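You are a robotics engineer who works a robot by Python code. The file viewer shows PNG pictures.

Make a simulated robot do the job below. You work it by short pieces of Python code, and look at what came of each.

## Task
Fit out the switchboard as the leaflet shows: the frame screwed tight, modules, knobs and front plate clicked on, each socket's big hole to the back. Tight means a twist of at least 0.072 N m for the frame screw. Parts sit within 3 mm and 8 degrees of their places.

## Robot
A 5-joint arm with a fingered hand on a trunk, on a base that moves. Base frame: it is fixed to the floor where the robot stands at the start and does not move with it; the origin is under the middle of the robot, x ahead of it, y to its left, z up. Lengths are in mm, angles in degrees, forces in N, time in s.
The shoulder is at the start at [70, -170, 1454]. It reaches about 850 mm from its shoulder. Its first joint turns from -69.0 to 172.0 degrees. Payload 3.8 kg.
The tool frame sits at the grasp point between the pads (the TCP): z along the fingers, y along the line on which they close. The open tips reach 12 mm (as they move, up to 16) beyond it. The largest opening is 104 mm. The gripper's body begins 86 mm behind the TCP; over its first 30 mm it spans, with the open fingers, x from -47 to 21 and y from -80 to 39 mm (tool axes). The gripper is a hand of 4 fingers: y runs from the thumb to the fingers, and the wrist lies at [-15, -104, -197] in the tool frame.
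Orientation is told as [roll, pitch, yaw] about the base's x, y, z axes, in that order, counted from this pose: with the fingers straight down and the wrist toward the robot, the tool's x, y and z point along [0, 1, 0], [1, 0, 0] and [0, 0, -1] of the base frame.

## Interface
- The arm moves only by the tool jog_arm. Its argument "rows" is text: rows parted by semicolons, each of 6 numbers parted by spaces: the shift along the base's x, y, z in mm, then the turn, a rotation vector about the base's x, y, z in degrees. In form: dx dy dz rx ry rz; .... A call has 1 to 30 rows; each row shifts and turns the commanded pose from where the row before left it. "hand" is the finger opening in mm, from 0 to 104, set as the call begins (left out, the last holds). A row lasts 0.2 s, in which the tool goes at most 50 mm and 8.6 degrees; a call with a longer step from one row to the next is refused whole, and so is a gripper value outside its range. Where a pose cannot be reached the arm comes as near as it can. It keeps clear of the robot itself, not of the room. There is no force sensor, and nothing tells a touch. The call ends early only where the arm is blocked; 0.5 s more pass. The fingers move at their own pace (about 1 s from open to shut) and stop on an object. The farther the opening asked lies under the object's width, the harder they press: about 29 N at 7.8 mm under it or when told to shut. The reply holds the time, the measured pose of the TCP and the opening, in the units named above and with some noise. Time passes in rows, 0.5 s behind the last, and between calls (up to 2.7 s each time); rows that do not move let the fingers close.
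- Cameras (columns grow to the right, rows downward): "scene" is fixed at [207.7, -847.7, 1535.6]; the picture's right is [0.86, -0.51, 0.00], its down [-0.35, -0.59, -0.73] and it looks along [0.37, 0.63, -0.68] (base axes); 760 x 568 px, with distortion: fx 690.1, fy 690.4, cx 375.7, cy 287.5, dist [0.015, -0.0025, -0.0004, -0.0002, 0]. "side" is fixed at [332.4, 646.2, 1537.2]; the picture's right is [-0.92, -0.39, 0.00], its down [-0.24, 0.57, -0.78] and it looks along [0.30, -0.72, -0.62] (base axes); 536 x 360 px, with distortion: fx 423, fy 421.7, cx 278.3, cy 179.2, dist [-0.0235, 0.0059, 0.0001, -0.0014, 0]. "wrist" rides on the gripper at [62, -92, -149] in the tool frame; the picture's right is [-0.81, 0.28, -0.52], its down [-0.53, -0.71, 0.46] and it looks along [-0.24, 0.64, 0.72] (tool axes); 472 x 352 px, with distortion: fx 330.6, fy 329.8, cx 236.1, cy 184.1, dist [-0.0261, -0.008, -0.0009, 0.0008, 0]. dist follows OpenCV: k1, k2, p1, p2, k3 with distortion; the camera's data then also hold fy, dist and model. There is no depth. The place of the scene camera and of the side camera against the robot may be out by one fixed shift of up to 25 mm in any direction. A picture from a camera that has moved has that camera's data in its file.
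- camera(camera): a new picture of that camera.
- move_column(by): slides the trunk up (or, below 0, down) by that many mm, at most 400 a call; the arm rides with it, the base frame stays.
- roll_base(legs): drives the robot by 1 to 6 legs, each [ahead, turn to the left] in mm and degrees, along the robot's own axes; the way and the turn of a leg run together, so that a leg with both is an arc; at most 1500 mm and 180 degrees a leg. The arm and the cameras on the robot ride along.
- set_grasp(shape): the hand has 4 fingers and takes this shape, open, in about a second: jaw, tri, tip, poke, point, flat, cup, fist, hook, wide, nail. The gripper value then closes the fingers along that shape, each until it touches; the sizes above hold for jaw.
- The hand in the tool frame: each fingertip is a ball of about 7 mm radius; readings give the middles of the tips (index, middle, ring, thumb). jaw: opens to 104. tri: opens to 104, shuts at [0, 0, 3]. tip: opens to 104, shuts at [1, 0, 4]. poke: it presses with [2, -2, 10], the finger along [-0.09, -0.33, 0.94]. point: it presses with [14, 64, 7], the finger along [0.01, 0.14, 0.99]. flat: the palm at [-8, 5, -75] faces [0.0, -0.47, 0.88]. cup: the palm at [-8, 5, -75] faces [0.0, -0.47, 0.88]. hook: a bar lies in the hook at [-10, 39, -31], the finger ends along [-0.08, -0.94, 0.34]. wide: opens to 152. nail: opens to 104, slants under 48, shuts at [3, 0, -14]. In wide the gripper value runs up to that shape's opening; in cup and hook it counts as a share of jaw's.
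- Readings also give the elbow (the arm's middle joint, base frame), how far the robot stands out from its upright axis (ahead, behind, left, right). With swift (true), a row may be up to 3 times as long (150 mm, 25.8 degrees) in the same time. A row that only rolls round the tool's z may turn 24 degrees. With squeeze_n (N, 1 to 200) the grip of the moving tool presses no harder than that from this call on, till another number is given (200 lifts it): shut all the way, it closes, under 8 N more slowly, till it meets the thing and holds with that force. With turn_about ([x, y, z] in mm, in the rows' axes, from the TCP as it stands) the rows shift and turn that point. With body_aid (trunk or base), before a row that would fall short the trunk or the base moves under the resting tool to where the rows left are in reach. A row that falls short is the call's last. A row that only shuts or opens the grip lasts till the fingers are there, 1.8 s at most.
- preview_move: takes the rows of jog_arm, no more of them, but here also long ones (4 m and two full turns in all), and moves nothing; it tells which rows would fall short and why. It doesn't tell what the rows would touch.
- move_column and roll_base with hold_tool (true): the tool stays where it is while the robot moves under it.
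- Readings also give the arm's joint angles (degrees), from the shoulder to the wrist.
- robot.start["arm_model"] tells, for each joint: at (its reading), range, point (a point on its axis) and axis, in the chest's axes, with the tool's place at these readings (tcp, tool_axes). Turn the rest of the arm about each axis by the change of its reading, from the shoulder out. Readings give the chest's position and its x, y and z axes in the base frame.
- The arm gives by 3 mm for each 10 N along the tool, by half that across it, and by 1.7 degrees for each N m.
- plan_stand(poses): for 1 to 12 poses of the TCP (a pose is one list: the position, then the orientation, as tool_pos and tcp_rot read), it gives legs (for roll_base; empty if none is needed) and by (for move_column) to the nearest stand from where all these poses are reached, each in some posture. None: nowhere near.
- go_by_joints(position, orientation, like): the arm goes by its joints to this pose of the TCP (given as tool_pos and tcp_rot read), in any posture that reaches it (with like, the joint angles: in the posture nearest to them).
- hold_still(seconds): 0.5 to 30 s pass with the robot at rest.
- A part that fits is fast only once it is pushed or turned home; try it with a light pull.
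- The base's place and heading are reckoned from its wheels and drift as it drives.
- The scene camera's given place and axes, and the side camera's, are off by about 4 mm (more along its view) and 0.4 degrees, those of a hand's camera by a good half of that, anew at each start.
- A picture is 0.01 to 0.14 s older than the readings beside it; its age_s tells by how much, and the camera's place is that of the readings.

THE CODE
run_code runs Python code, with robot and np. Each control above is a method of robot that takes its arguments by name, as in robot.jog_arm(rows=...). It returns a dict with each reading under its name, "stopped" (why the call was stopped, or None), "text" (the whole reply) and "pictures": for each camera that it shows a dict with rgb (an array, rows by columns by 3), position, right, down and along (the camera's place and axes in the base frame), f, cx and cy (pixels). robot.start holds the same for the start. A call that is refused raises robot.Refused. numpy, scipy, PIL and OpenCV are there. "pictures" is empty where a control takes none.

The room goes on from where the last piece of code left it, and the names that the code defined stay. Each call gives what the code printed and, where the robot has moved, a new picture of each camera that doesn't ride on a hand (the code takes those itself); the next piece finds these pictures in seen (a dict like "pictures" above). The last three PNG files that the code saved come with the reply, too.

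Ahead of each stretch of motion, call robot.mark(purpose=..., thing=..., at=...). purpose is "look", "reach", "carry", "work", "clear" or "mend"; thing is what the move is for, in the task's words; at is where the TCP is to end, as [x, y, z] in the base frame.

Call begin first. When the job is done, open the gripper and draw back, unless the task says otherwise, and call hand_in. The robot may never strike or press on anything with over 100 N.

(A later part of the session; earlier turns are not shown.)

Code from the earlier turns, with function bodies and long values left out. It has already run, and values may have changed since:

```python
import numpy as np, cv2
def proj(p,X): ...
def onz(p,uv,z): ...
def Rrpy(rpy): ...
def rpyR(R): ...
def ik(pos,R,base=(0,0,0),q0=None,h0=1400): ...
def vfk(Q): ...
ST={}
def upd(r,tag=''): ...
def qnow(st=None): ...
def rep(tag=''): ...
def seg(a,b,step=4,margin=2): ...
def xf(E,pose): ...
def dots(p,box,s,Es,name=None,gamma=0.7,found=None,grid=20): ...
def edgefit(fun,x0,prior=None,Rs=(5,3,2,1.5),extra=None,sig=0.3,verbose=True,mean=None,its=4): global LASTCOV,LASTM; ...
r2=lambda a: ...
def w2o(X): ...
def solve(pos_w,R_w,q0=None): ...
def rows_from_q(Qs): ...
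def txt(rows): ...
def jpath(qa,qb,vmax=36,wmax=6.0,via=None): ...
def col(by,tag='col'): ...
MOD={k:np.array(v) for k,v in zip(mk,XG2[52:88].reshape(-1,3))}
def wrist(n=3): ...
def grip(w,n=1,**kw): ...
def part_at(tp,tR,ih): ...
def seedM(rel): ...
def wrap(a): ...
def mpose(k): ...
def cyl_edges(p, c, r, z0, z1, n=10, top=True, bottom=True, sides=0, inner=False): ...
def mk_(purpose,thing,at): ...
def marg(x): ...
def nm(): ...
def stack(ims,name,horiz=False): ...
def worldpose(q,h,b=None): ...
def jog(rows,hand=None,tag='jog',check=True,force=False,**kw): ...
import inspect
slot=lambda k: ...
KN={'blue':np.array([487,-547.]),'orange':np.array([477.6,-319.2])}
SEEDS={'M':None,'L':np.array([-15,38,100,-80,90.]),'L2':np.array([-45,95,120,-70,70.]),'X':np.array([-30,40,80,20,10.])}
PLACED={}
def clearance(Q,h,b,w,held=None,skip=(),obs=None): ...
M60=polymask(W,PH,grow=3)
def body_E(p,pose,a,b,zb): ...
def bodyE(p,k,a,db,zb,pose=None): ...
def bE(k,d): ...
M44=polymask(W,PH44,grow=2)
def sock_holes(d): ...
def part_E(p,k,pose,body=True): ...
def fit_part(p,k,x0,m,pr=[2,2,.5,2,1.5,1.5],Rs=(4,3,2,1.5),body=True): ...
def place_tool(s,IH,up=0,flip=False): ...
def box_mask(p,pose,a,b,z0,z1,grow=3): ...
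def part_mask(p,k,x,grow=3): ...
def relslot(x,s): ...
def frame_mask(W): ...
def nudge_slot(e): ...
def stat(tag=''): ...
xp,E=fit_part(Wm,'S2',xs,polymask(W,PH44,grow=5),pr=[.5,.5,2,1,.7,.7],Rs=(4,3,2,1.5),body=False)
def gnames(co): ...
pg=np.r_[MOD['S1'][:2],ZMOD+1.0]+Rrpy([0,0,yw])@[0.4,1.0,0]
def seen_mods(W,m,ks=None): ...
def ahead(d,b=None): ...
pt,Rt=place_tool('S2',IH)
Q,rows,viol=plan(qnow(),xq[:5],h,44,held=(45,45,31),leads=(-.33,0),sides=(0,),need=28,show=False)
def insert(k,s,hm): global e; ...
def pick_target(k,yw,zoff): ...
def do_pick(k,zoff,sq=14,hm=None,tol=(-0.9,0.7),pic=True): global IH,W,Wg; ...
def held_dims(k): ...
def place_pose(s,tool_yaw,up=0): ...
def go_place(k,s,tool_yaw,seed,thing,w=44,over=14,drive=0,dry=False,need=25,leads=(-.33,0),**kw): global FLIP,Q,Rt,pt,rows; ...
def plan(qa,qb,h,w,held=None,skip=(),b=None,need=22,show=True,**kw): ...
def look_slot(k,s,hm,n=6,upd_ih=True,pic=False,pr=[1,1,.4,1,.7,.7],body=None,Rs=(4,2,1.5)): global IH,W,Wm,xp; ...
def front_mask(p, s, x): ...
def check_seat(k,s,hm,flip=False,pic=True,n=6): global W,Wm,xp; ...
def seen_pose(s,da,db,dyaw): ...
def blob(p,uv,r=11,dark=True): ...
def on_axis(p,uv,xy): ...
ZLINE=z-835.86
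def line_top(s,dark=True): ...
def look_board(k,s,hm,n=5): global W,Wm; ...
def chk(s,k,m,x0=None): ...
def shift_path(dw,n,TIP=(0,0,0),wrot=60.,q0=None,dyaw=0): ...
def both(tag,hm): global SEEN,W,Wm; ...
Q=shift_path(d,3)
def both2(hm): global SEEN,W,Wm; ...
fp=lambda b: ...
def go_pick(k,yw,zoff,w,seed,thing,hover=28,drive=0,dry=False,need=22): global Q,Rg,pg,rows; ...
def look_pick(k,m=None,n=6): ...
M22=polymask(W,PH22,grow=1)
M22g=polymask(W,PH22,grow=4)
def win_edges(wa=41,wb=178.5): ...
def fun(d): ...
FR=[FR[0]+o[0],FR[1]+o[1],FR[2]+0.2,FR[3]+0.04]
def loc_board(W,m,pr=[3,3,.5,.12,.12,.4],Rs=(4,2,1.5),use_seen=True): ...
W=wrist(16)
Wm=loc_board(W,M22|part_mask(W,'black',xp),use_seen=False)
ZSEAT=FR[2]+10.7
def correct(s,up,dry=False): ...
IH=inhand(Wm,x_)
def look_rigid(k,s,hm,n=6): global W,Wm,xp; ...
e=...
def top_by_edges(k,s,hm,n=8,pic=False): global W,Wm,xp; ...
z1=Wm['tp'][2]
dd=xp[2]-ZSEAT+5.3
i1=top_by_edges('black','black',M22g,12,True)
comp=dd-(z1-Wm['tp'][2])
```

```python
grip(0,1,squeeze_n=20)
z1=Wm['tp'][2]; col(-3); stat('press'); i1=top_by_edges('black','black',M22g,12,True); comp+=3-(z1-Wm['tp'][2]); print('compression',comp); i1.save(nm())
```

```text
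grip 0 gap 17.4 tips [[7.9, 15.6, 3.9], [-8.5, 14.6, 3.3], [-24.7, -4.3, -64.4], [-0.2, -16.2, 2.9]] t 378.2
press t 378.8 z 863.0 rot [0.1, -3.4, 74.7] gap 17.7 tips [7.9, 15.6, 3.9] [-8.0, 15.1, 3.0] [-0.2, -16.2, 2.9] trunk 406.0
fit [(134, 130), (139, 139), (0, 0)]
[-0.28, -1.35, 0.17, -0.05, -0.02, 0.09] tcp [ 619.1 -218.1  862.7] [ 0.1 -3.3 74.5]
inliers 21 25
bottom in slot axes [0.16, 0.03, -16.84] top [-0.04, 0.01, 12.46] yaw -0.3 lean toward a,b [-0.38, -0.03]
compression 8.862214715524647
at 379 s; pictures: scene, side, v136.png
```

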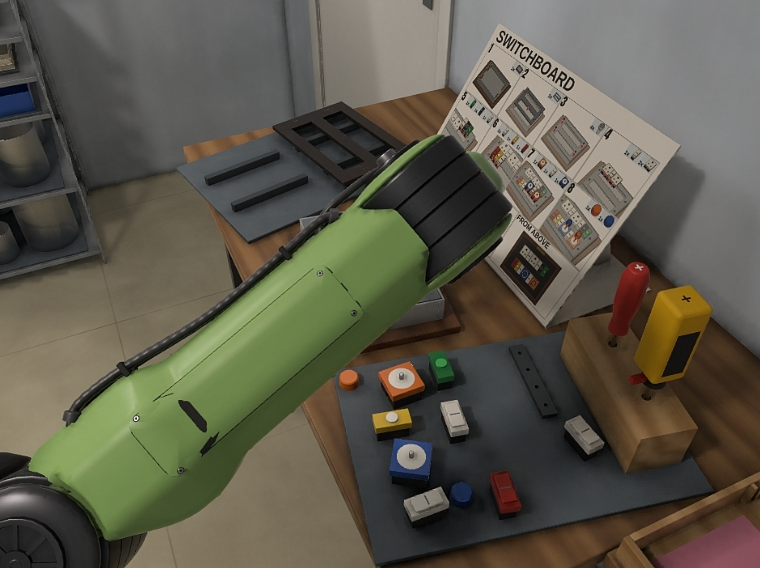

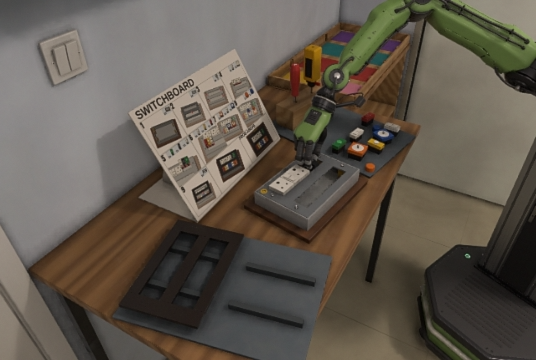

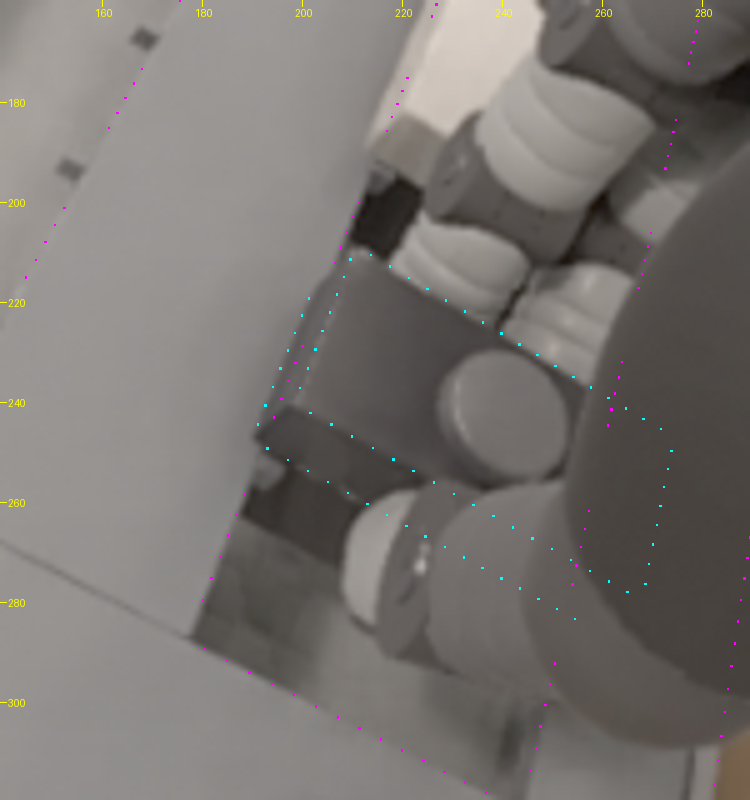

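```python
col(comp-0.5); stat('unload'); i1=top_by_edges('black','black',M22g,12,True); z1=Wm['tp'][2]
grip(0,1,squeeze_n=2.5); col(5.0); stat('pull'); i2=top_by_edges('black','black',M22g,12,True); print('tcp rose',Wm['tp'][2]-z1)
stack([i1,i2],nm(),True)
```

```text
unload t 379.4 z 863.5 rot [0.5, -2.9, 74.9] gap 17.7 tips [7.9, 15.6, 3.9] [-9.2, 14.6, 3.0] [0.2, -15.7, 2.0] trunk 397.0
fit [(134, 125), (139, 139), (0, 0)]
[-0.18, -1.62, 0.06, 0.02, -0.04, -0.01] tcp [ 618.6 -218.4  863.1] [ 0.4 -2.9 74.6]
inliers 22 25
bottom in slot axes [0.11, -0.03, -16.85] top [-0.07, 0.01, 12.45] yaw -0.15 lean toward a,b [-0.35, 0.09]
grip 0 gap 17.6 tips [[8.3, 15.3, 4.4], [-8.0, 15.5, 3.2], [-24.7, -4.3, -64.4], [1.0, -15.7, 3.5]] t 380.1
pull t 380.9 z 864.5 rot [0.7, -2.7, 74.9] gap 20.1 tips [9.1, 17.2, 4.2] [-8.3, 17.4, 3.8] [0.6, -16.8, 2.8] trunk 392.0
fit [(134, 122), (141, 141), (0, 0)]
[-0.99, -1.07, 0.64, -0.07, -0.01, 0.08] tcp [ 618.6 -219.2  864.5] [ 0.7 -2.6 74.7]
inliers 23 26
bottom in slot axes [0.18, -0.07, -17.25] top [-0.11, 0.13, 12.05] yaw -0.12 lean toward a,b [-0.57, 0.38]
tcp rose 1.39019337537718
at 381 s; pictures: scene, side, v137.png
```

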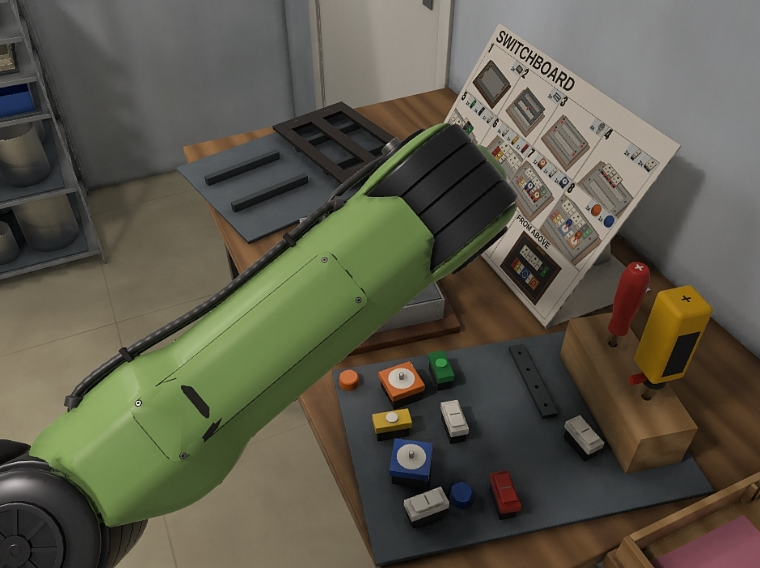

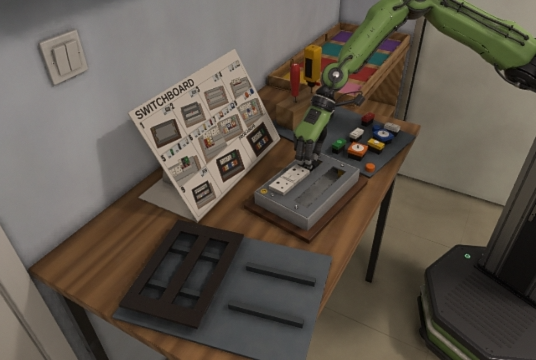

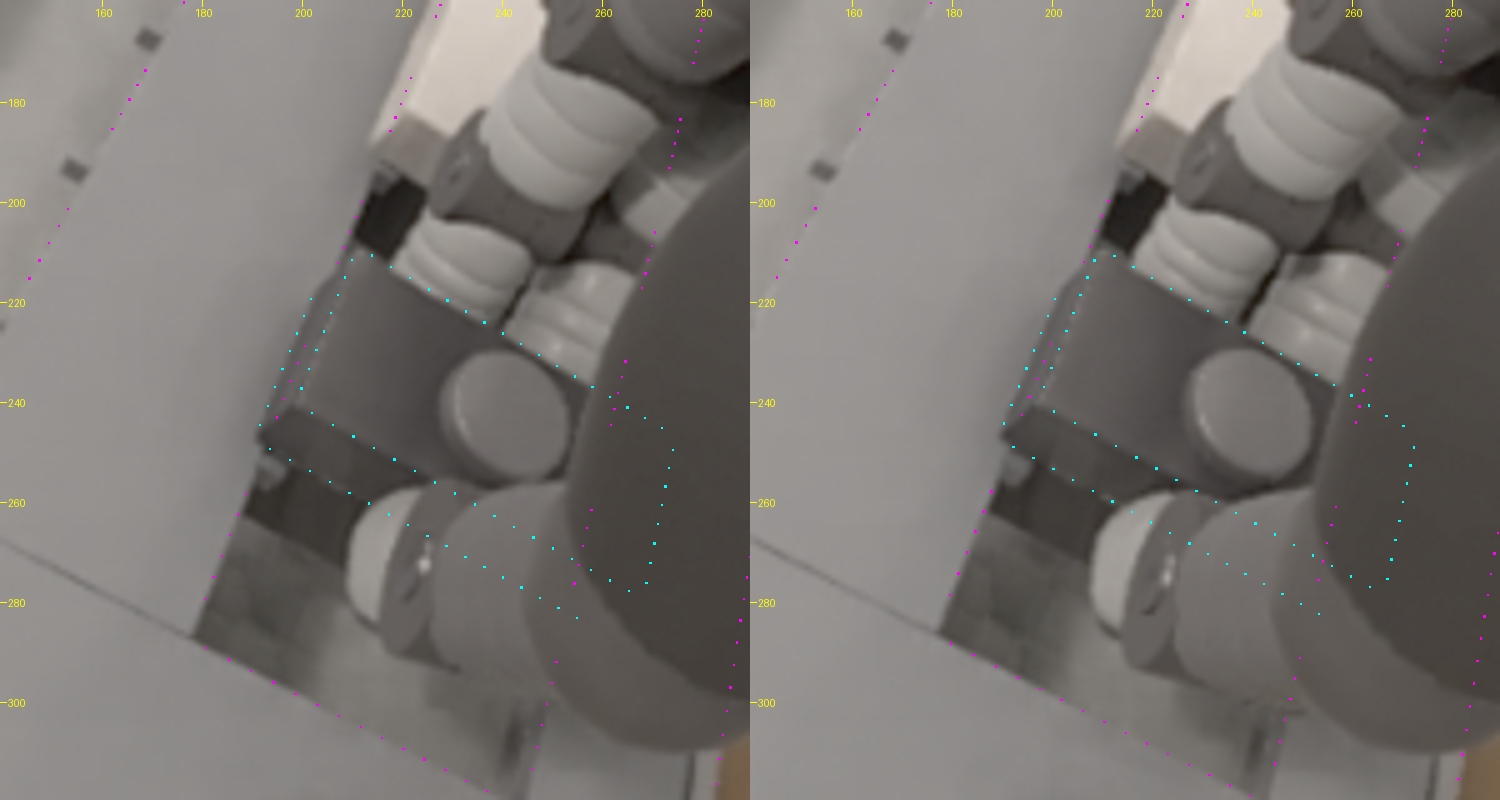

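```python
PLACED['black']='black'
robot.mark(**mk_('clear','black module',Wm['tp']+[0,0,30]))
grip(27,1,squeeze_n=14)
def go_pick(k,yw,zoff,w,seed,thing,hover=28,drive=0,dry=False,need=22,minup=0,w0=None):
    global pg,Rg,Q,rows
    pg,Rg=pick_target(k,yw,zoff); b=ahead(drive); xg,e=ik(pg,Rg,b,seed,1300); print('pick',xg,r2(e),'mg',r2(marg(xg))); assert e<.3
    h=ST['chest position'][2]; hh=min(1486,xg[5]+hover); up=max(minup,hh-h); up=0 if up<3 else up
    if drive:
        Bs_=[ahead(d) for d in np.linspace(0,drive,8)]; c=min((clearance(qnow(),h+up,bb,w)[0][0],clearance(qnow(),h+up,bb,w)[1][0]) for bb in Bs_); print('drive clearance',c); assert c[0]>22
    Q,rows,viol=plan(qnow(),xg[:5],h+up,w,b=b,need=need,show=4)
    if dry: return
    assert viol<6
    if up: col(up)
    robot.mark(**mk_('reach',thing,pg))
    if drive:
        r=upd(robot.roll_base(legs=[[float(drive),0]]),'base'); assert not r['stopped'],r['text']
    jog(rows,hand=w,squeeze_n=14)
    d=ST['tool_pos'][2]-pg[2]-hover
    if d>12: col(-d)
    rep(); return look_pick(k)
go_pick('W4',MOD['W4'][2],1.3,53,SEEDS['L'],'white switch module',dry=True)
print(KN['blue'],MOD['W4'])
```

```text
grip 27 gap 27.7 tips [[9.1, 20.5, 3.3], [-8.3, 20.4, 3.6], [-24.8, -7.1, -55.7], [-0.9, -21.1, 3.0]] t 382.1
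pick [ -48.    56.1  121.   -73.8  112.6 1330. ] 0.01 mg 18.04
plan cost 11.2 viol 0.0 rows 16 maxstep 37 mm 7.5 deg 7.6 joint
   0 [ 620. -218. 1132.] tilt 3 [-44. 129.  85.  17. 119.] 253 tip black
   1 [ 615. -227. 1116.] tilt 4 [-44. 126.  87.  13. 119.] 238 tip black
   2 [ 610. -239. 1097.] tilt 5 [-44. 123.  91.   9. 118.] 220 tip black
   4 [ 594. -270. 1051.] tilt 7 [-45. 115.  98.  -3. 116.] 176 tip black
   8 [ 548. -364.  957.] tilt 8 [-48.  93. 112. -32. 112.] 93 tip orange-shaft
   12 [ 497. -465.  897.] tilt 5 [-49.  70. 120. -58. 112.] 35 tip blue-shaft
   15 [ 467. -517.  871.] tilt 1 [-48.  59. 121. -71. 112.] 24 tip W4
   16 [ 460. -529.  865.] tilt 0 [-48.  56. 121. -74. 113.] 20 tip W4
[ 487. -547.] [ 459.4 -529.4   -8.6]
at 382 s; pictures: scene, side
```

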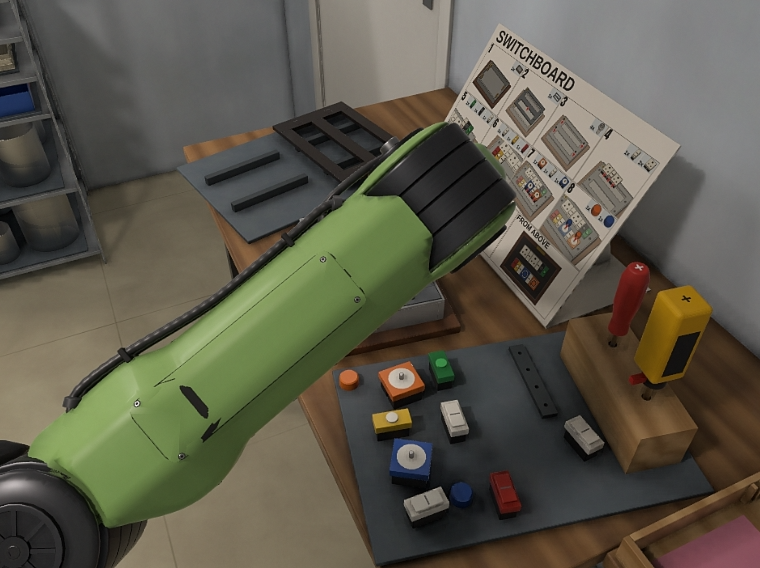

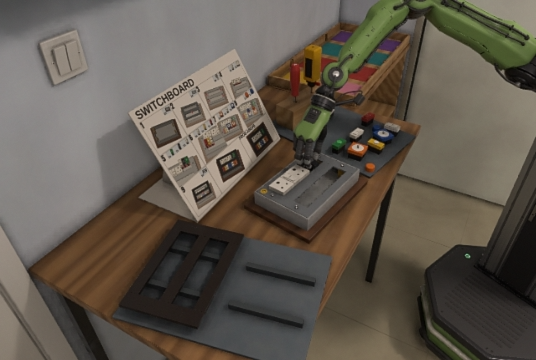

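```python
off=go_pick('W4',MOD['W4'][2],1.3,53,SEEDS['L'],'white switch module')
dots(Wm,(0,0,330,352),3,[np.vstack(Wm['E'])],nm(),gamma=.55)
```

```text
pick [ -48.    56.1  121.   -73.8  112.6 1330. ] 0.01 mg 18.04
PREVIEW would fall short: row 6 (row 6: the arm can't take that pose from this posture; short by 12.0 mm and 2.0 degrees; another posture of the arm reaches the last pose; with body_aid the robot looks for a place from which the rows are in reach)
fingertips at the last pose, as now bent (base frame): [[482.0, -524.0, 861.0], [479.0, -541.0, 861.0], [449.0, -553.0, 921.0], [439.0, -527.0, 862.0]]
Traceback (most recent call last):
  File "code277", line 2, in <module>
    off=go_pick('W4',MOD['W4'][2],1.3,53,SEEDS['L'],'white switch module')
  File "code276", line 18, in go_pick
    jog(rows,hand=w,squeeze_n=14)
    ~~~^^^^^^^^^^^^^^^^^^^^^^^^^^
  File "code143", line 7, in jog
    if not force: raise RuntimeError('preview short')
                  ^^^^^^^^^^^^^^^^^^^^^^^^^^^^^^^^^^^
RuntimeError: preview short
at 386 s; pictures: scene, side
```

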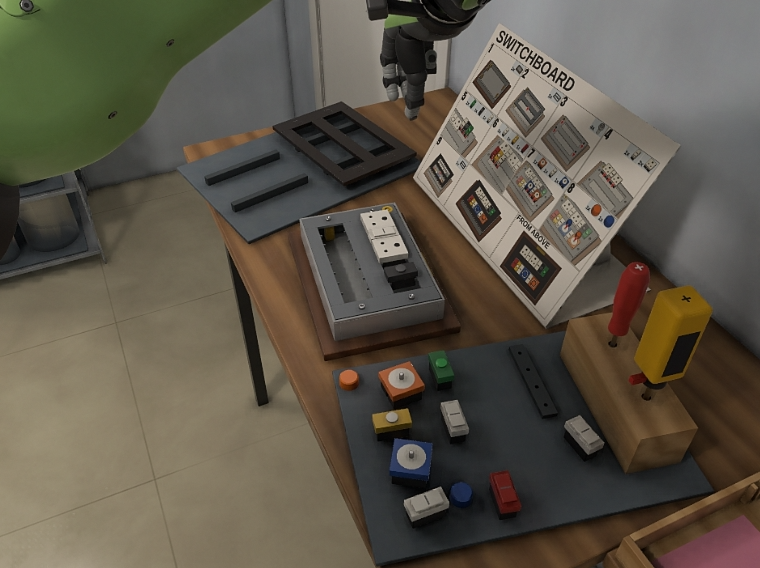

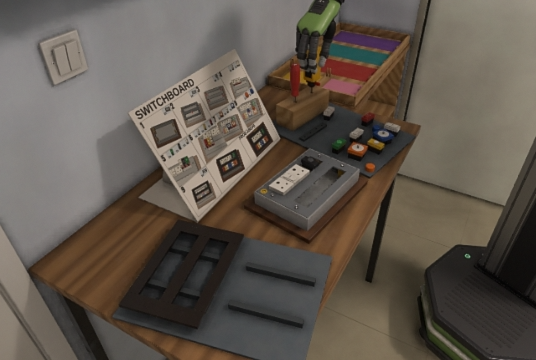

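```python
def svs(Q):
    p,R,pts,axs=vfk(Q); Jv=np.cross(axs,p[:,None]-pts).transpose(0,2,1)*np.pi/180; Jw=axs.transpose(0,2,1)*np.pi/180*300
    J5=np.concatenate([Jv,Jw],1); J6=np.concatenate([J5,np.tile(np.array([0,0,5,0,0,0.])[None,:,None],(len(Q),1,1))],2)
    return np.linalg.svd(J5)[1][:,-1],np.linalg.det(J6)/1e4
a_,b_=svs(Q); print(np.round(a_,2).tolist()); print(np.round(b_,2).tolist()); rep()
def pv(rows):
    r=robot.preview_move(rows=txt(rows)); return r['text'].split('\n')[0][:160]
Qf=np.array([np.interp(np.linspace(0,16,25),np.arange(17),Q[:,j]) for j in range(5)]).T
print(pv(rows)); print(pv(rows_from_q(Qf)))
Qj,rj=jpath(Q[0],Q[-1]); print(pv(rj),len(rj)); print(np.round(svs(Qj)[0],2).tolist())
```

```text
[2.1, 2.11, 2.1, 2.08, 2.02, 1.87, 1.64, 1.4, 1.15, 0.94, 0.79, 0.73, 0.76, 0.86, 1.0, 1.14, 1.26]
[1.14, 1.22, 1.3, 1.36, 1.39, 1.37, 1.29, 1.14, 0.93, 0.69, 0.45, 0.23, 0.02, -0.16, -0.3, -0.42, -0.51]
 t 385.7 tcp [618.7, -218.0, 1132.5] [0.4, -2.5, 74.9] gap 28.0 q [-44.  128.9  85.2  16.1 119.3] h 1363.3 base [ -35.7 -512.1   61.5] model err [ 1.6 -0.6 -1.1] [-0.16, 0.07, 0.08] 
would fall short: row 6 (row 6: the arm can't take that pose from this posture; short by 12.0 mm and 2.0 degrees; another posture of the arm reaches the last po
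every row is in reach
every row is in reach 18
[2.1, 2.09, 2.08, 2.05, 2.0, 1.91, 1.75, 1.54, 1.33, 1.12, 0.94, 0.81, 0.74, 0.75, 0.83, 0.94, 1.05, 1.16, 1.26]
at 386 s; pictures: scene, side
```

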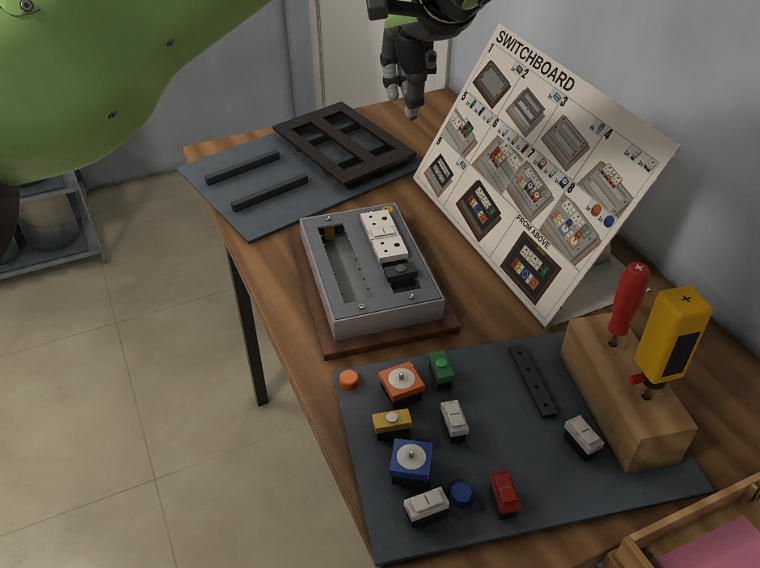

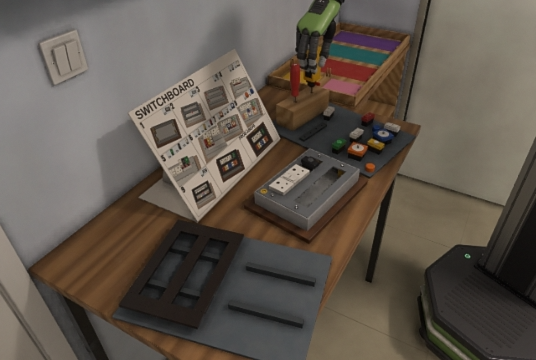

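```python
def jogQ(Q,**kw):
    n0=len(Q)-1
    for n in [n0]+[m_ for m_ in range(n0+1,31)]:
        Qf=np.array([np.interp(np.linspace(0,n0,n+1),np.arange(n0+1),Q[:,j]) for j in range(5)]).T; rws=rows_from_q(Qf)
        if 'every row is in reach' in pv(rws):
            if n>n0: print('rows',n0,'->',n)
            return jog(rws,check=False,**kw)
    raise RuntimeError('preview short: '+pv(rows_from_q(Q)))
src=inspect.getsource(go_pick).replace('jog(rows,hand=w,squeeze_n=14)','jogQ(Q,hand=w,squeeze_n=14)'); GP_SRC=src; exec(src)
src=inspect.getsource(go_place).replace('    jog(rows)\n','    jogQ(Q)\n'); GL_SRC=src; exec(src)
jogQ(Q,hand=53,squeeze_n=14); rep(); off=look_pick('W4')
dots(Wm,(0,0,330,352),3,[np.vstack(Wm['E'])],nm(),gamma=.55)
```

```text
rows 16 -> 17
 t 387.4 tcp [582.3, -291.2, 1026.5] [4.5, -6.2, 58.6] gap 51.8 q [-46.  109.8 102.  -10.3 114.7] h 1360.6 base [ -36.  -511.8   61.5] model err [ 1.1 -0.8  1.2] [-0.05, -0.02, 0.09] 
Traceback (most recent call last):
  File "code262", line 5, in look_pick
    def look_pick(k,m=None,n=6): return _lp(k,(M30|M44) if ST['finger_gap']<40 else (M60|M44),n)
                                        ~~~^^^^^^^^^^^^^^^^^^^^^^^^^^^^^^^^^^^^^^^^^^^^^^^^^^^^^
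  File "code243", line 27, in look_pick
    Wm=loc_mods(W,m,ks); off=Wm['tR'].T@(np.r_[MOD[k][:2],ZMOD]-Wm['tp']); print(ks,'off',r2(off),'yaw err',r2((yawof(Wm['tR'])-yawof(Rg)+45)%90-45)); return off
  File "code57", line 5, in loc_mods
    d=edgefit(lambda d:[(moved(W,d),E,0,m) for E in Es if len(E)],np.zeros(6),pr,Rs=Rs); Wm=moved(W,d); Wm['E']=Es; print(r2(d),'tcp',Wm['tp'],rpyR(Wm['tR'])); return Wm
  File "code18", line 13, in edgefit
    r0=np.concatenate(raw(x)); e0=rest(x); Jr=np.zeros((len(r0),len(x))); Je=np.zeros((len(e0),len(x)))
ValueError: need at least one array to concatenate
at 387 s; pictures: scene, side
```

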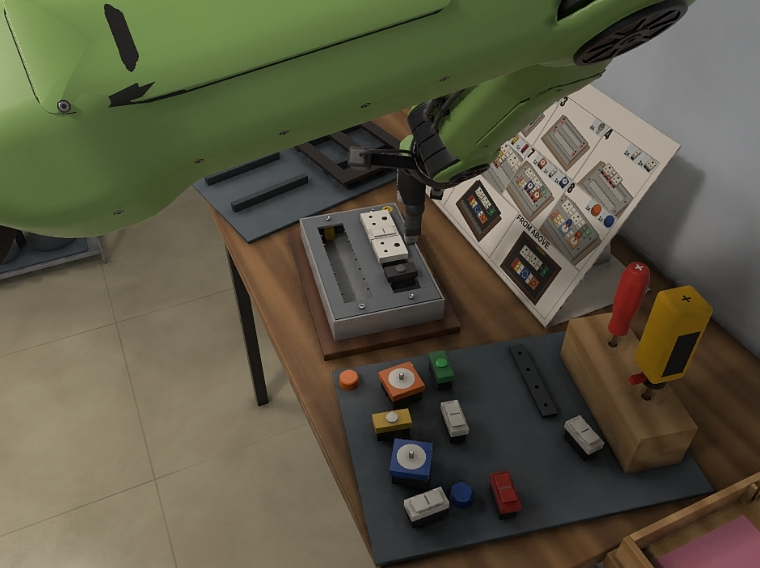

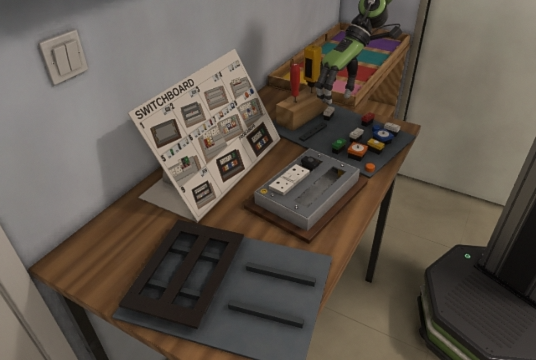

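```python
print(ST['text'][:700])
xg,e_=solve(pg,Rg,SEEDS['L']); h=ST['chest position'][2]; print(xg,h)
Q,rows,viol=plan(qnow(),xg[:5],h,53,show=3)
for n in (len(Q)-1,16,20):
    Qf=np.array([np.interp(np.linspace(0,len(Q)-1,n+1),np.arange(len(Q)),Q[:,j]) for j in range(5)]).T; print(n,pv(rows_from_q(Qf)))
```

```text
clock: 387.4
tool_pos: [582.3, -291.2, 1026.5]
tcp_rot: [4.5, -6.2, 58.6]
finger_gap: 51.8
shape: tri
fingertips: [[9.4, 34.1, 4.1], [-9.4, 33.5, 3.5], [-24.8, -7.1, -55.7], [0.3, -33.1, 3.1]]
joint angles: [-46.0, 109.8, 0.0, 102.0, 0.0, -10.3, 114.7]
elbow: [476.6, -592.5, 1419.5]
out of reach, approached as far as the arm can: row 6 (row 6: the arm can't take that pose from this posture; short by 23.0 mm and 3.0 degrees)
joints allow a turn about the tool's z of: [0.0, 0.0]
trunk travel left (down, up): [-814.0, 126.0]
robot x, y, heading: [-33.3, -513.3, 61.7]
stands out: [553.0, 272.0, 309.0, 557.0]
chest position: [-36.0, -511.8, 1360.6]
chest axes: [[0.4777, 0.8785, -0.0003], [-0.8785
[ -48.1   56.2  121.   -73.8  112.7 1329.9] 1360.6
plan cost 5.5 viol 0.0 rows 12 maxstep 35 mm 7.4 deg 7.0 joint
   0 [ 583. -291. 1026.] tilt 8 [-46. 110. 102. -10. 115.] 155 tip black
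   1 [ 577. -304. 1012.] tilt 8 [-47. 107. 104. -14. 114.] 146 tip black
   2 [ 569. -320.  995.] tilt 8 [-47. 104. 107. -20. 113.] 132 tip orange-shaft
   3 [ 559. -341.  977.] tilt 7 [-48.  99. 109. -26. 112.] 112 tip orange-shaft
   6 [ 521. -419.  926.] tilt 6 [-50.  82. 117. -46. 111.] 71 tip blue-shaft
   9 [ 486. -486.  890.] tilt 3 [-50.  66. 121. -63. 112.] 34 tip blue-shaft
   11 [ 467. -518.  873.] tilt 1 [-49.  59. 121. -71. 112.] 26 tip W4
   12 [ 460. -529.  868.] tilt 0 [-48.  56. 121. -74. 113.] 22 tip W4
12 every row is in reach
16 every row is in reach
20 every row is in reach
at 387 s; pictures: scene, side
```

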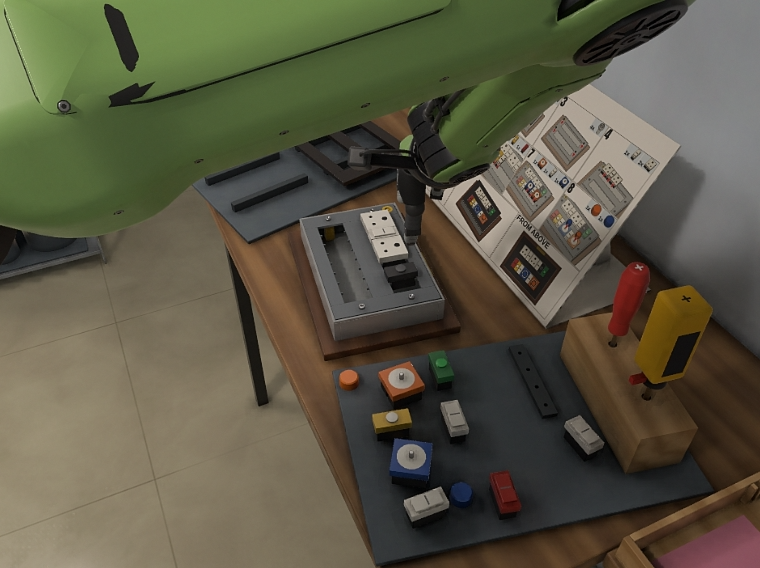

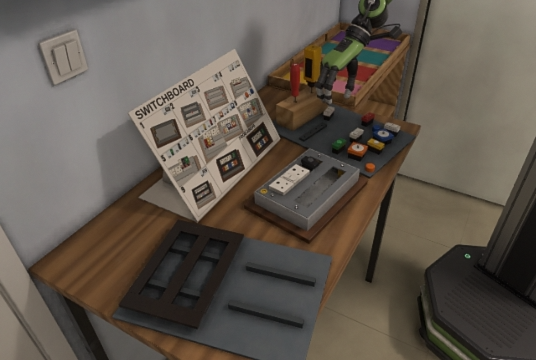

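```python
def jogQ(Q,**kw):
    n0=len(Q)-1
    def rs(n): return rows_from_q(np.array([np.interp(np.linspace(0,n0,n+1),np.arange(n0+1),Q[:,j]) for j in range(5)]).T)
    ok={}
    def good(n):
        if n not in ok: ok[n]='every row is in reach' in pv(rs(min(n,30)))
        return ok[n]
    for n in range(n0,31):
        if all(good(m_) for m_ in (n,n+1,n+2,max(n-1,2)) if np.linalg.norm(rs(min(m_,30))[:,3:],axis=1).max()<8.5 and np.linalg.norm(rs(min(m_,30))[:,:3],axis=1).max()<49):
            if n>n0: print('rows',n0,'->',n)
            r=jog(rs(n),check=False,**kw)
            if 'out of reach' in r['text']: print(r['text'][:600]); raise RuntimeError('fell short')
            return r
    raise RuntimeError('preview short: '+str(ok))
r=robot.preview_move(rows=txt(rows)); tips=np.array(eval(r['text'].split('(base frame):')[1].strip())); p_,R_=worldpose(Q[-1],h); exp_=np.array([w2o(p_+R_@np.array(f)) for f in ST['fingertips']]); print(r2((tips-exp_).mean(0)))
assert np.abs((tips-exp_).mean(0)).max()<5
jogQ(Q,hand=53,squeeze_n=14); rep(); off=look_pick('W4')
dots(Wm,(0,0,330,352),3,[np.vstack(Wm['E'])],nm(),gamma=.55)
```

```text
[0.69, -0.81, 2.64]
 t 390.3 tcp [459.7, -529.8, 869.8] [0.1, 0.0, -8.3] gap 51.8 q [-48.6  56.6 121.4 -73.8 113.4] h 1360.6 base [ -36.1 -512.1   61.5] model err [1.3 0.1 0.9] [-0.01, -0.07, -0.08] 
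fit [(74, 35), (67, 61), (75, 52), (0, 0), (61, 56), (101, 98), (64, 64)]
[-0.75, 0.33, -0.74, -0.11, -0.04, 0.23] tcp [ 459.1 -530.3  869.1] [ 0.   0.  -8.4]
['W1', 'green', 'W3', 'red', 'W4', 'blue', 'yellow'] off [0.85, 0.09, 33.29] yaw err 0.16
at 390 s; pictures: scene, side, v138.png
```

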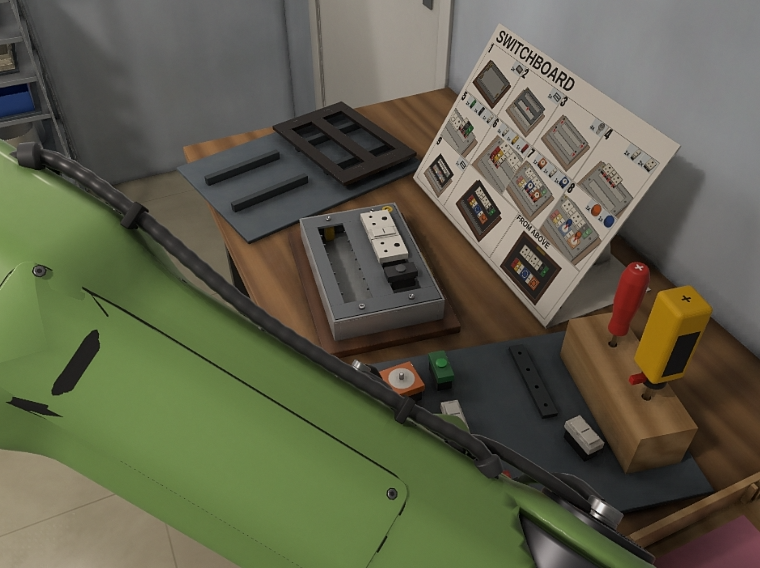

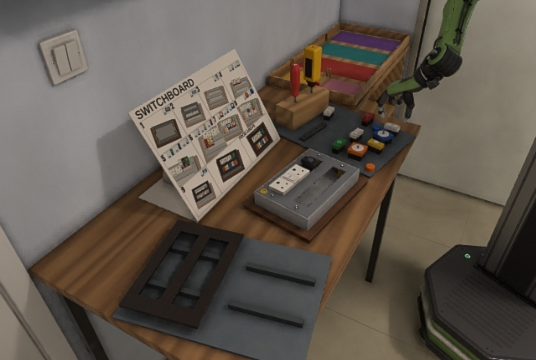

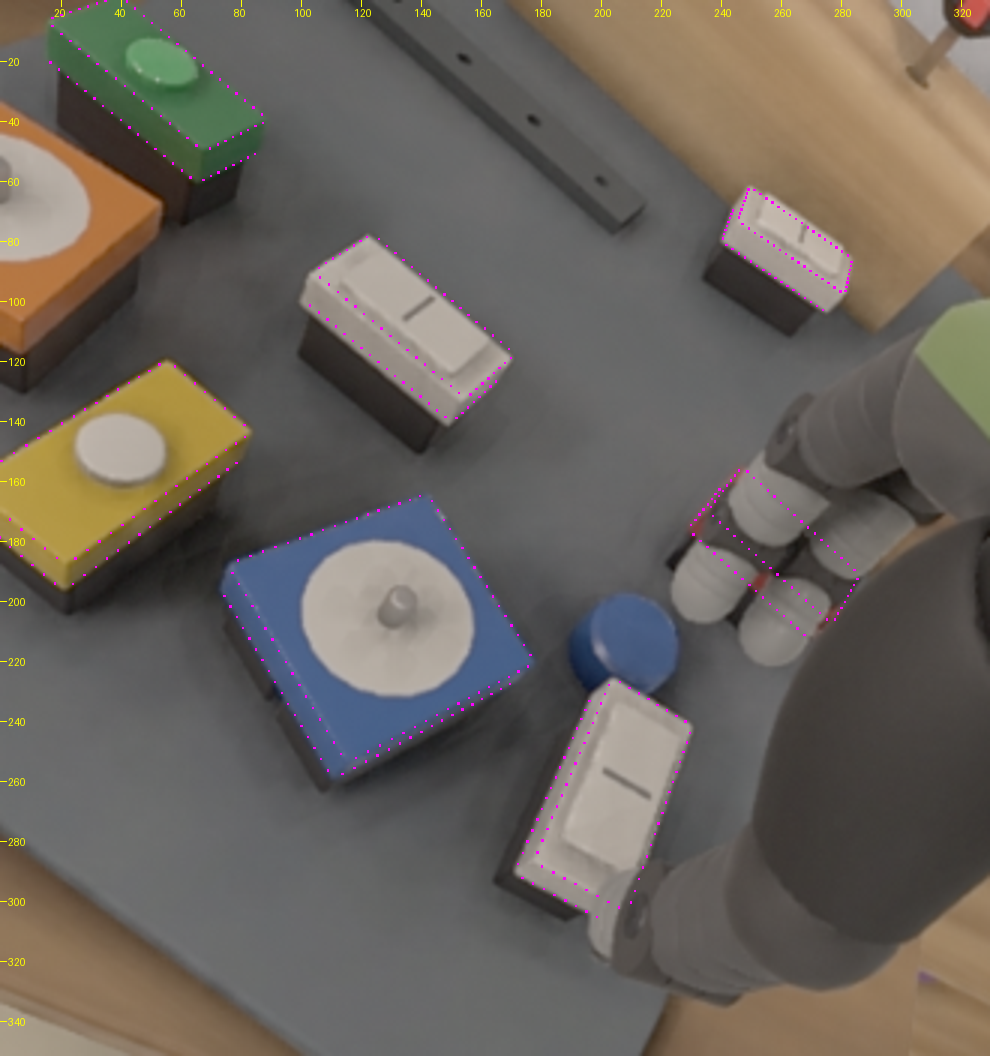

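```python
def refit_mod(k,m):
    x,E=fit_part(Wm,k,mpose(k),m,pr=[2,2,.05,2,.05,.05],body=False); MOD[k]=np.array([x[0],x[1],x[3]])
refit_mod('W1',M60); refit_mod('W4',M60|M44)
c0=onz(Wm,np.array([210.5,213.]),820) if True else None; print(c0)
c0=np.ravel(c0); mk=M60|part_mask(Wm,'W4',mpose('W4'),2)
E0=lambda d:cyl_edges(Wm,d[:2],d[2],806.5,d[3],12,top=True,bottom=True)
d=edgefit(lambda d:[(Wm,E0(d),0,mk)],[c0[0],c0[1],11,820],[3,3,1,1.5],Rs=(3,2,1.5)); print('knob',r2(d),r2(np.sqrt(np.diag(LASTCOV))))
dots(Wm,(180,185,240,245),10,[E0(d)],nm(),gamma=.5)
KN['blue']=d[:2].copy()
do_pick('W4',1.3)
```

```text
fit [(75, 71)]
part [552.61, -450.71, 835.85, 72.23, -0.01, 0.0] d [-1.56, 0.48, 0.01, -0.3, -0.01, 0.0] sd [0.07, 0.05, 0.05, 0.21, 0.05, 0.05]
fit [(62, 57)]
part [459.35, -529.43, 835.85, -8.79, -0.01, -0.01] d [-0.01, 0.02, 0.01, -0.22, -0.01, -0.01] sd [0.05, 0.04, 0.05, 0.16, 0.05, 0.05]
[[ 504.7 -530.7  820. ]]
fit [(18, 15)]
knob [505.24, -530.75, 11.58, 821.97] [0.24, 0.19, 0.21, 0.65]
 t 391.3 z 836.9 rot [-0.1, 0.2, -8.2] gap 51.8 tips [9.4, 34.1, 4.1] [-9.4, 33.5, 3.5] [0.3, -33.1, 3.1] trunk 158.0
fit [(75, 57), (73, 61), (0, 0), (50, 42), (102, 96), (64, 64)]
[-0.02, -0.35, 0.2, 0.03, -0.13, 0.03] tcp [ 459.4 -530.5  836.9] [-0.   0.1 -8.4]
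off [1.05, -0.18, 1.1]
grip 0 gap 41.1 tips [[8.7, 26.7, 2.8], [-9.1, 27.1, 2.6], [-25.5, -7.7, -60.2], [0.0, -27.5, 3.6]] t 392.6
fit [(75, 60), (71, 61), (0, 0), (102, 99), (64, 61)]
[-0.23, -0.41, 0.46, 0.01, -0.08, 0.05] tcp [ 459.5 -530.7  837.1] [ 0.   0.2 -8.4]
fit [(71, 52)]
part [460.97, -530.11, 835.88, -8.2, -0.46, 0.21] d [1.62, -0.68, 0.04, 0.59, -0.46, 0.21] sd [0.09, 0.07, 0.12, 0.16, 0.16, 0.2]
in hand [0.79, 1.32, 1.19] yaw in hand 0.17
at 393 s; pictures: scene, side, v139.png, v140.png
```

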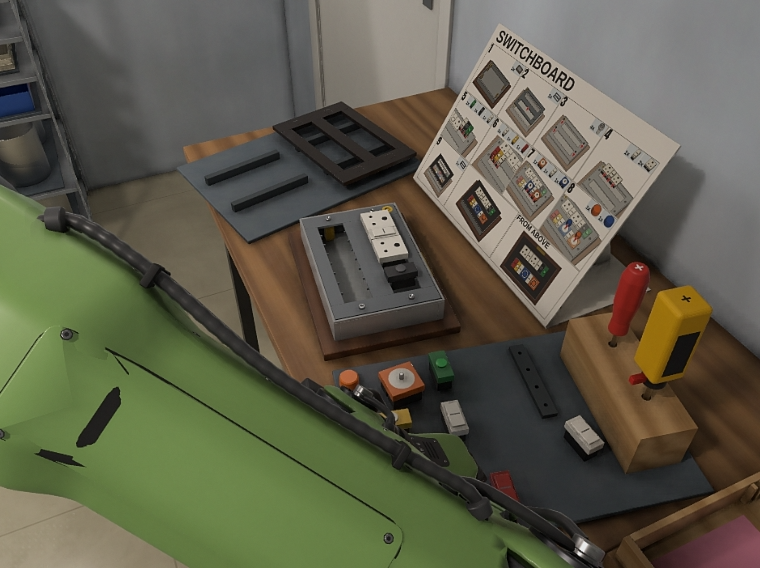

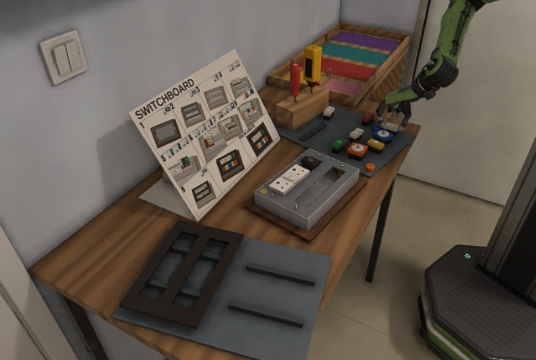

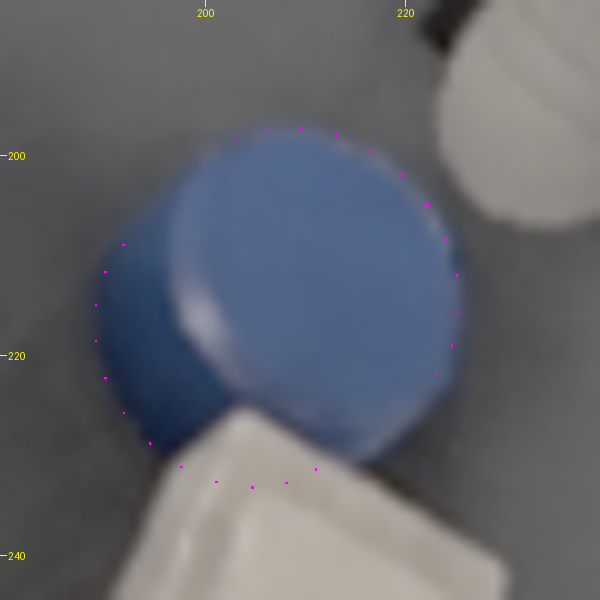

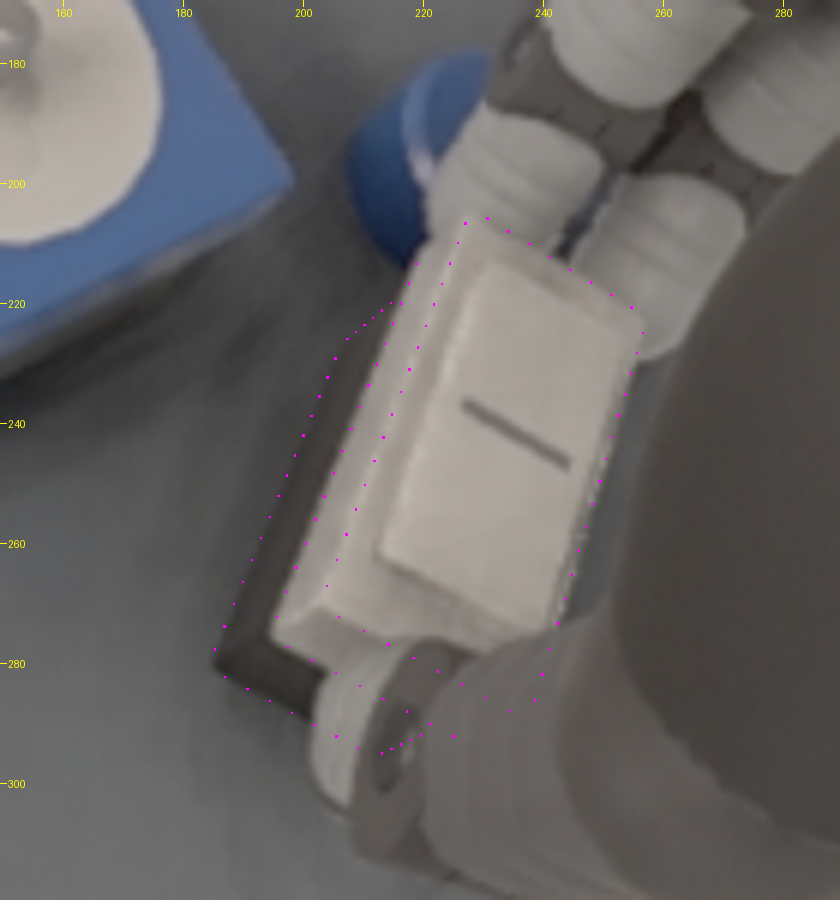

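```python
SM=np.array([-58,133,67,76,40.])
def task_table(ds,T):
    for d_ in ds:
        b=ahead(d_); o=[]
        for nm_,p_,yw,sd in T:
            xq,e_=ik(p_,Rrpy([0,0,yw]),b,seedM(wrap(yw-b[2])) if sd is None else sd,1250); o.append('%s h%.0f m%.0f%s'%(nm_,xq[5],marg(xq),'' if e_<.3 else '!'))
        print(d_,np.round(b),' | '.join(o))
P_=lambda k:np.r_[MOD[k][:2],836]; S_=lambda s:np.r_[slot(s)[:2],865]
T=[('Wb',S_('Wb'),FR[3],SEEDS['L']),('pg',P_('green'),MOD['green'][2],None),('qg',S_('green'),FR[3],SEEDS['L']),('py',P_('yellow'),MOD['yellow'][2]+90,None),('qy',S_('yellow'),FR[3]+90,None),('pr',P_('red'),MOD['red'][2],None),('qr',S_('red'),FR[3]+180,SM),('pW1',P_('W1'),MOD['W1'][2],None),('qWc',S_('Wc'),FR[3]+180,SM)]
task_table((215,225,235,245,255),T)
```

```text
215 [  68. -321.   61.] Wb h1318 m20 | pg h1383 m9 | qg h1358 m28 | py h1430 m7 | qy h1209 m17 | pr h1426 m8 | qr h977 m5! | pW1 h1417 m8 | qWc h1165 m11
225 [  73. -313.   61.] Wb h1325 m21 | pg h1387 m9 | qg h1361 m29 | py h1434 m7 | qy h1217 m17 | pr h1427 m8 | qr h1060 m8 | pW1 h1420 m8 | qWc h1183 m9
235 [  78. -304.   61.] Wb h1331 m22 | pg h1392 m9 | qg h1364 m30 | py h1438 m7 | qy h1224 m16 | pr h1427 m8 | qr h1100 m9 | pW1 h1423 m7 | qWc h1198 m7
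245 [  83. -295.   61.] Wb h1337 m23 | pg h1397 m8 | qg h1367 m31 | py h1442 m7 | qy h1231 m16 | pr h1426 m8 | qr h1128 m10 | pW1 h1426 m7 | qWc h1213 m6
255 [  88. -286.   61.] Wb h1342 m24 | pg h1401 m8 | qg h1368 m31 | py h1445 m6 | qy h1238 m15 | pr h1426 m8 | qr h1151 m11 | pW1 h1428 m7 | qWc h1225 m4
at 393 s; pictures: none, as the robot has not moved
```

```python
def go_place(k,s,tool_yaw,seed,thing,w=44,over=14,drive=0,dry=False,need=25):
    global pt,Rt,FLIP,Q,rows
    pt,Rt,FLIP=place_pose(s,tool_yaw); b=ahead(drive); xq,e=ik(pt,Rt,b,seed,1250); print('place',r2(pt),rpyR(Rt),xq,r2(e),'mg',r2(marg(xq))); assert e<.3
    h=ST['chest position'][2]; hh=xq[5]+18.6+over+(28 if drive else 0); lift=0
    if hh>h-3: lift=hh-h+3; print('lift first',lift)
    Q,rows,viol=plan(qnow(),xq[:5],h+lift,w,held=held_dims(k),need=need,show=4)
    if drive:
        c=min((clearance(xq[:5],h+lift,ahead(d),w,held_dims(k))[0][0],clearance(xq[:5],h+lift,ahead(d),w,held_dims(k))[1][0]) for d in np.linspace(0,drive,14)); print('drive clearance',c); assert c[0]>20
    if dry: return
    assert viol<8
    robot.mark(**mk_('carry',thing,pt))
    if lift: col(lift)
    jogQ(Q)
    if drive:
        r=upd(robot.roll_base(legs=[[float(drive),0]]),'base'); assert not r['stopped'],r['text']
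    W_=wrist(2); d=pt[2]+18.6+over-W_['tp'][2]; print('tcp',W_['tp'],'down',d)
    assert np.linalg.norm((W_['tp']-pt)[:2])<15
    if d<-3: col(d)
    rep()
_pe=part_E
def part_E(p,k,pose,body=True):
    E=_pe(p,k,pose,body)
    if k[0]=='W' or k=='red': E=np.vstack([E,seg((0.7,-5,ZLINE),(0.7,5,ZLINE),1.7,.5),seg((-0.7,-5,ZLINE),(-0.7,5,ZLINE),1.7,.5)])
    return E
go_place('W4','Wb',FR[3],SEEDS['L'],'white switch module',drive=243,over=17)
e=look_slot('W4','Wb',M44,n=10,pr=[1,1,.6,1,1,1],Rs=(8,6,4,2,1.5)); print(r2(IH[0]))
dots(Wm,(0,100,330,352),4,[np.vstack(Wm['E']),xf(part_E(Wm,'W4',xp),xp)],nm(),gamma=.55)
```

```text
place [624.67, -196.15, 865.18] [  0.5  -0.  -14.9] [ -15.2   38.6  112.8  -91.9   88.6 1335.6] 0.0 mg 23.06
lift first 69.52169300118385
plan cost 1.2 viol 0.0 rows 5 maxstep 32 mm 1.7 deg 8.0 joint
   0 [ 460. -530.  908.] tilt 0 [-48.  56. 121. -73. 113.] 46 held blue
   1 [ 468. -512.  911.] tilt 1 [-43.  53. 120. -76. 109.] 40 held blue-shaft
   2 [ 479. -485.  916.] tilt 2 [-36.  49. 119. -81. 103.] 34 held blue-shaft
   4 [ 501. -428.  927.] tilt 1 [-20.  41. 115. -89.  92.] 58 held blue-shaft
   5 [ 507. -409.  932.] tilt 0 [-15.  39. 113. -92.  89.] 60 held orange-shaft
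drive clearance (np.float64(33.742893705344954), ('held', 'black'))
tcp [ 621.4 -198.9  930.8] down -30.06869806851023
 t 398.7 tcp [621.2, -198.8, 901.3] [0.5, -0.3, -14.4] gap 39.3 q [-15.4  38.9 113.5 -92.4  88.8] h 1370.1 base [  77.3 -302.2   61.6] model err [ 2.1 -1.8 -2. ] [-0.06, 0.01, -0.05] 
fit [(28, 13), (63, 62), (17, 10)]
[-1.0, 0.75, 0.88, -0.0, -0.01, 0.08] tcp [ 621.1 -199.1  902.3] [  0.5  -0.3 -14.6]
fit [(78, 67)]
part [622.18, -198.5, 900.98, -15.38, -0.99, 0.18] d [-0.44, 0.2, -0.17, -0.91, -0.98, 0.44] sd [0.14, 0.15, 0.3, 0.17, 0.21, 0.28]
bottom in slot axes [-3.24, -4.2, 18.39] top [-3.14, -3.69, 47.68] yaw -0.64 lean toward a,b [0.19, 0.99]
[0.87, 0.85, 1.36]
at 399 s; pictures: scene, side, v141.png
```

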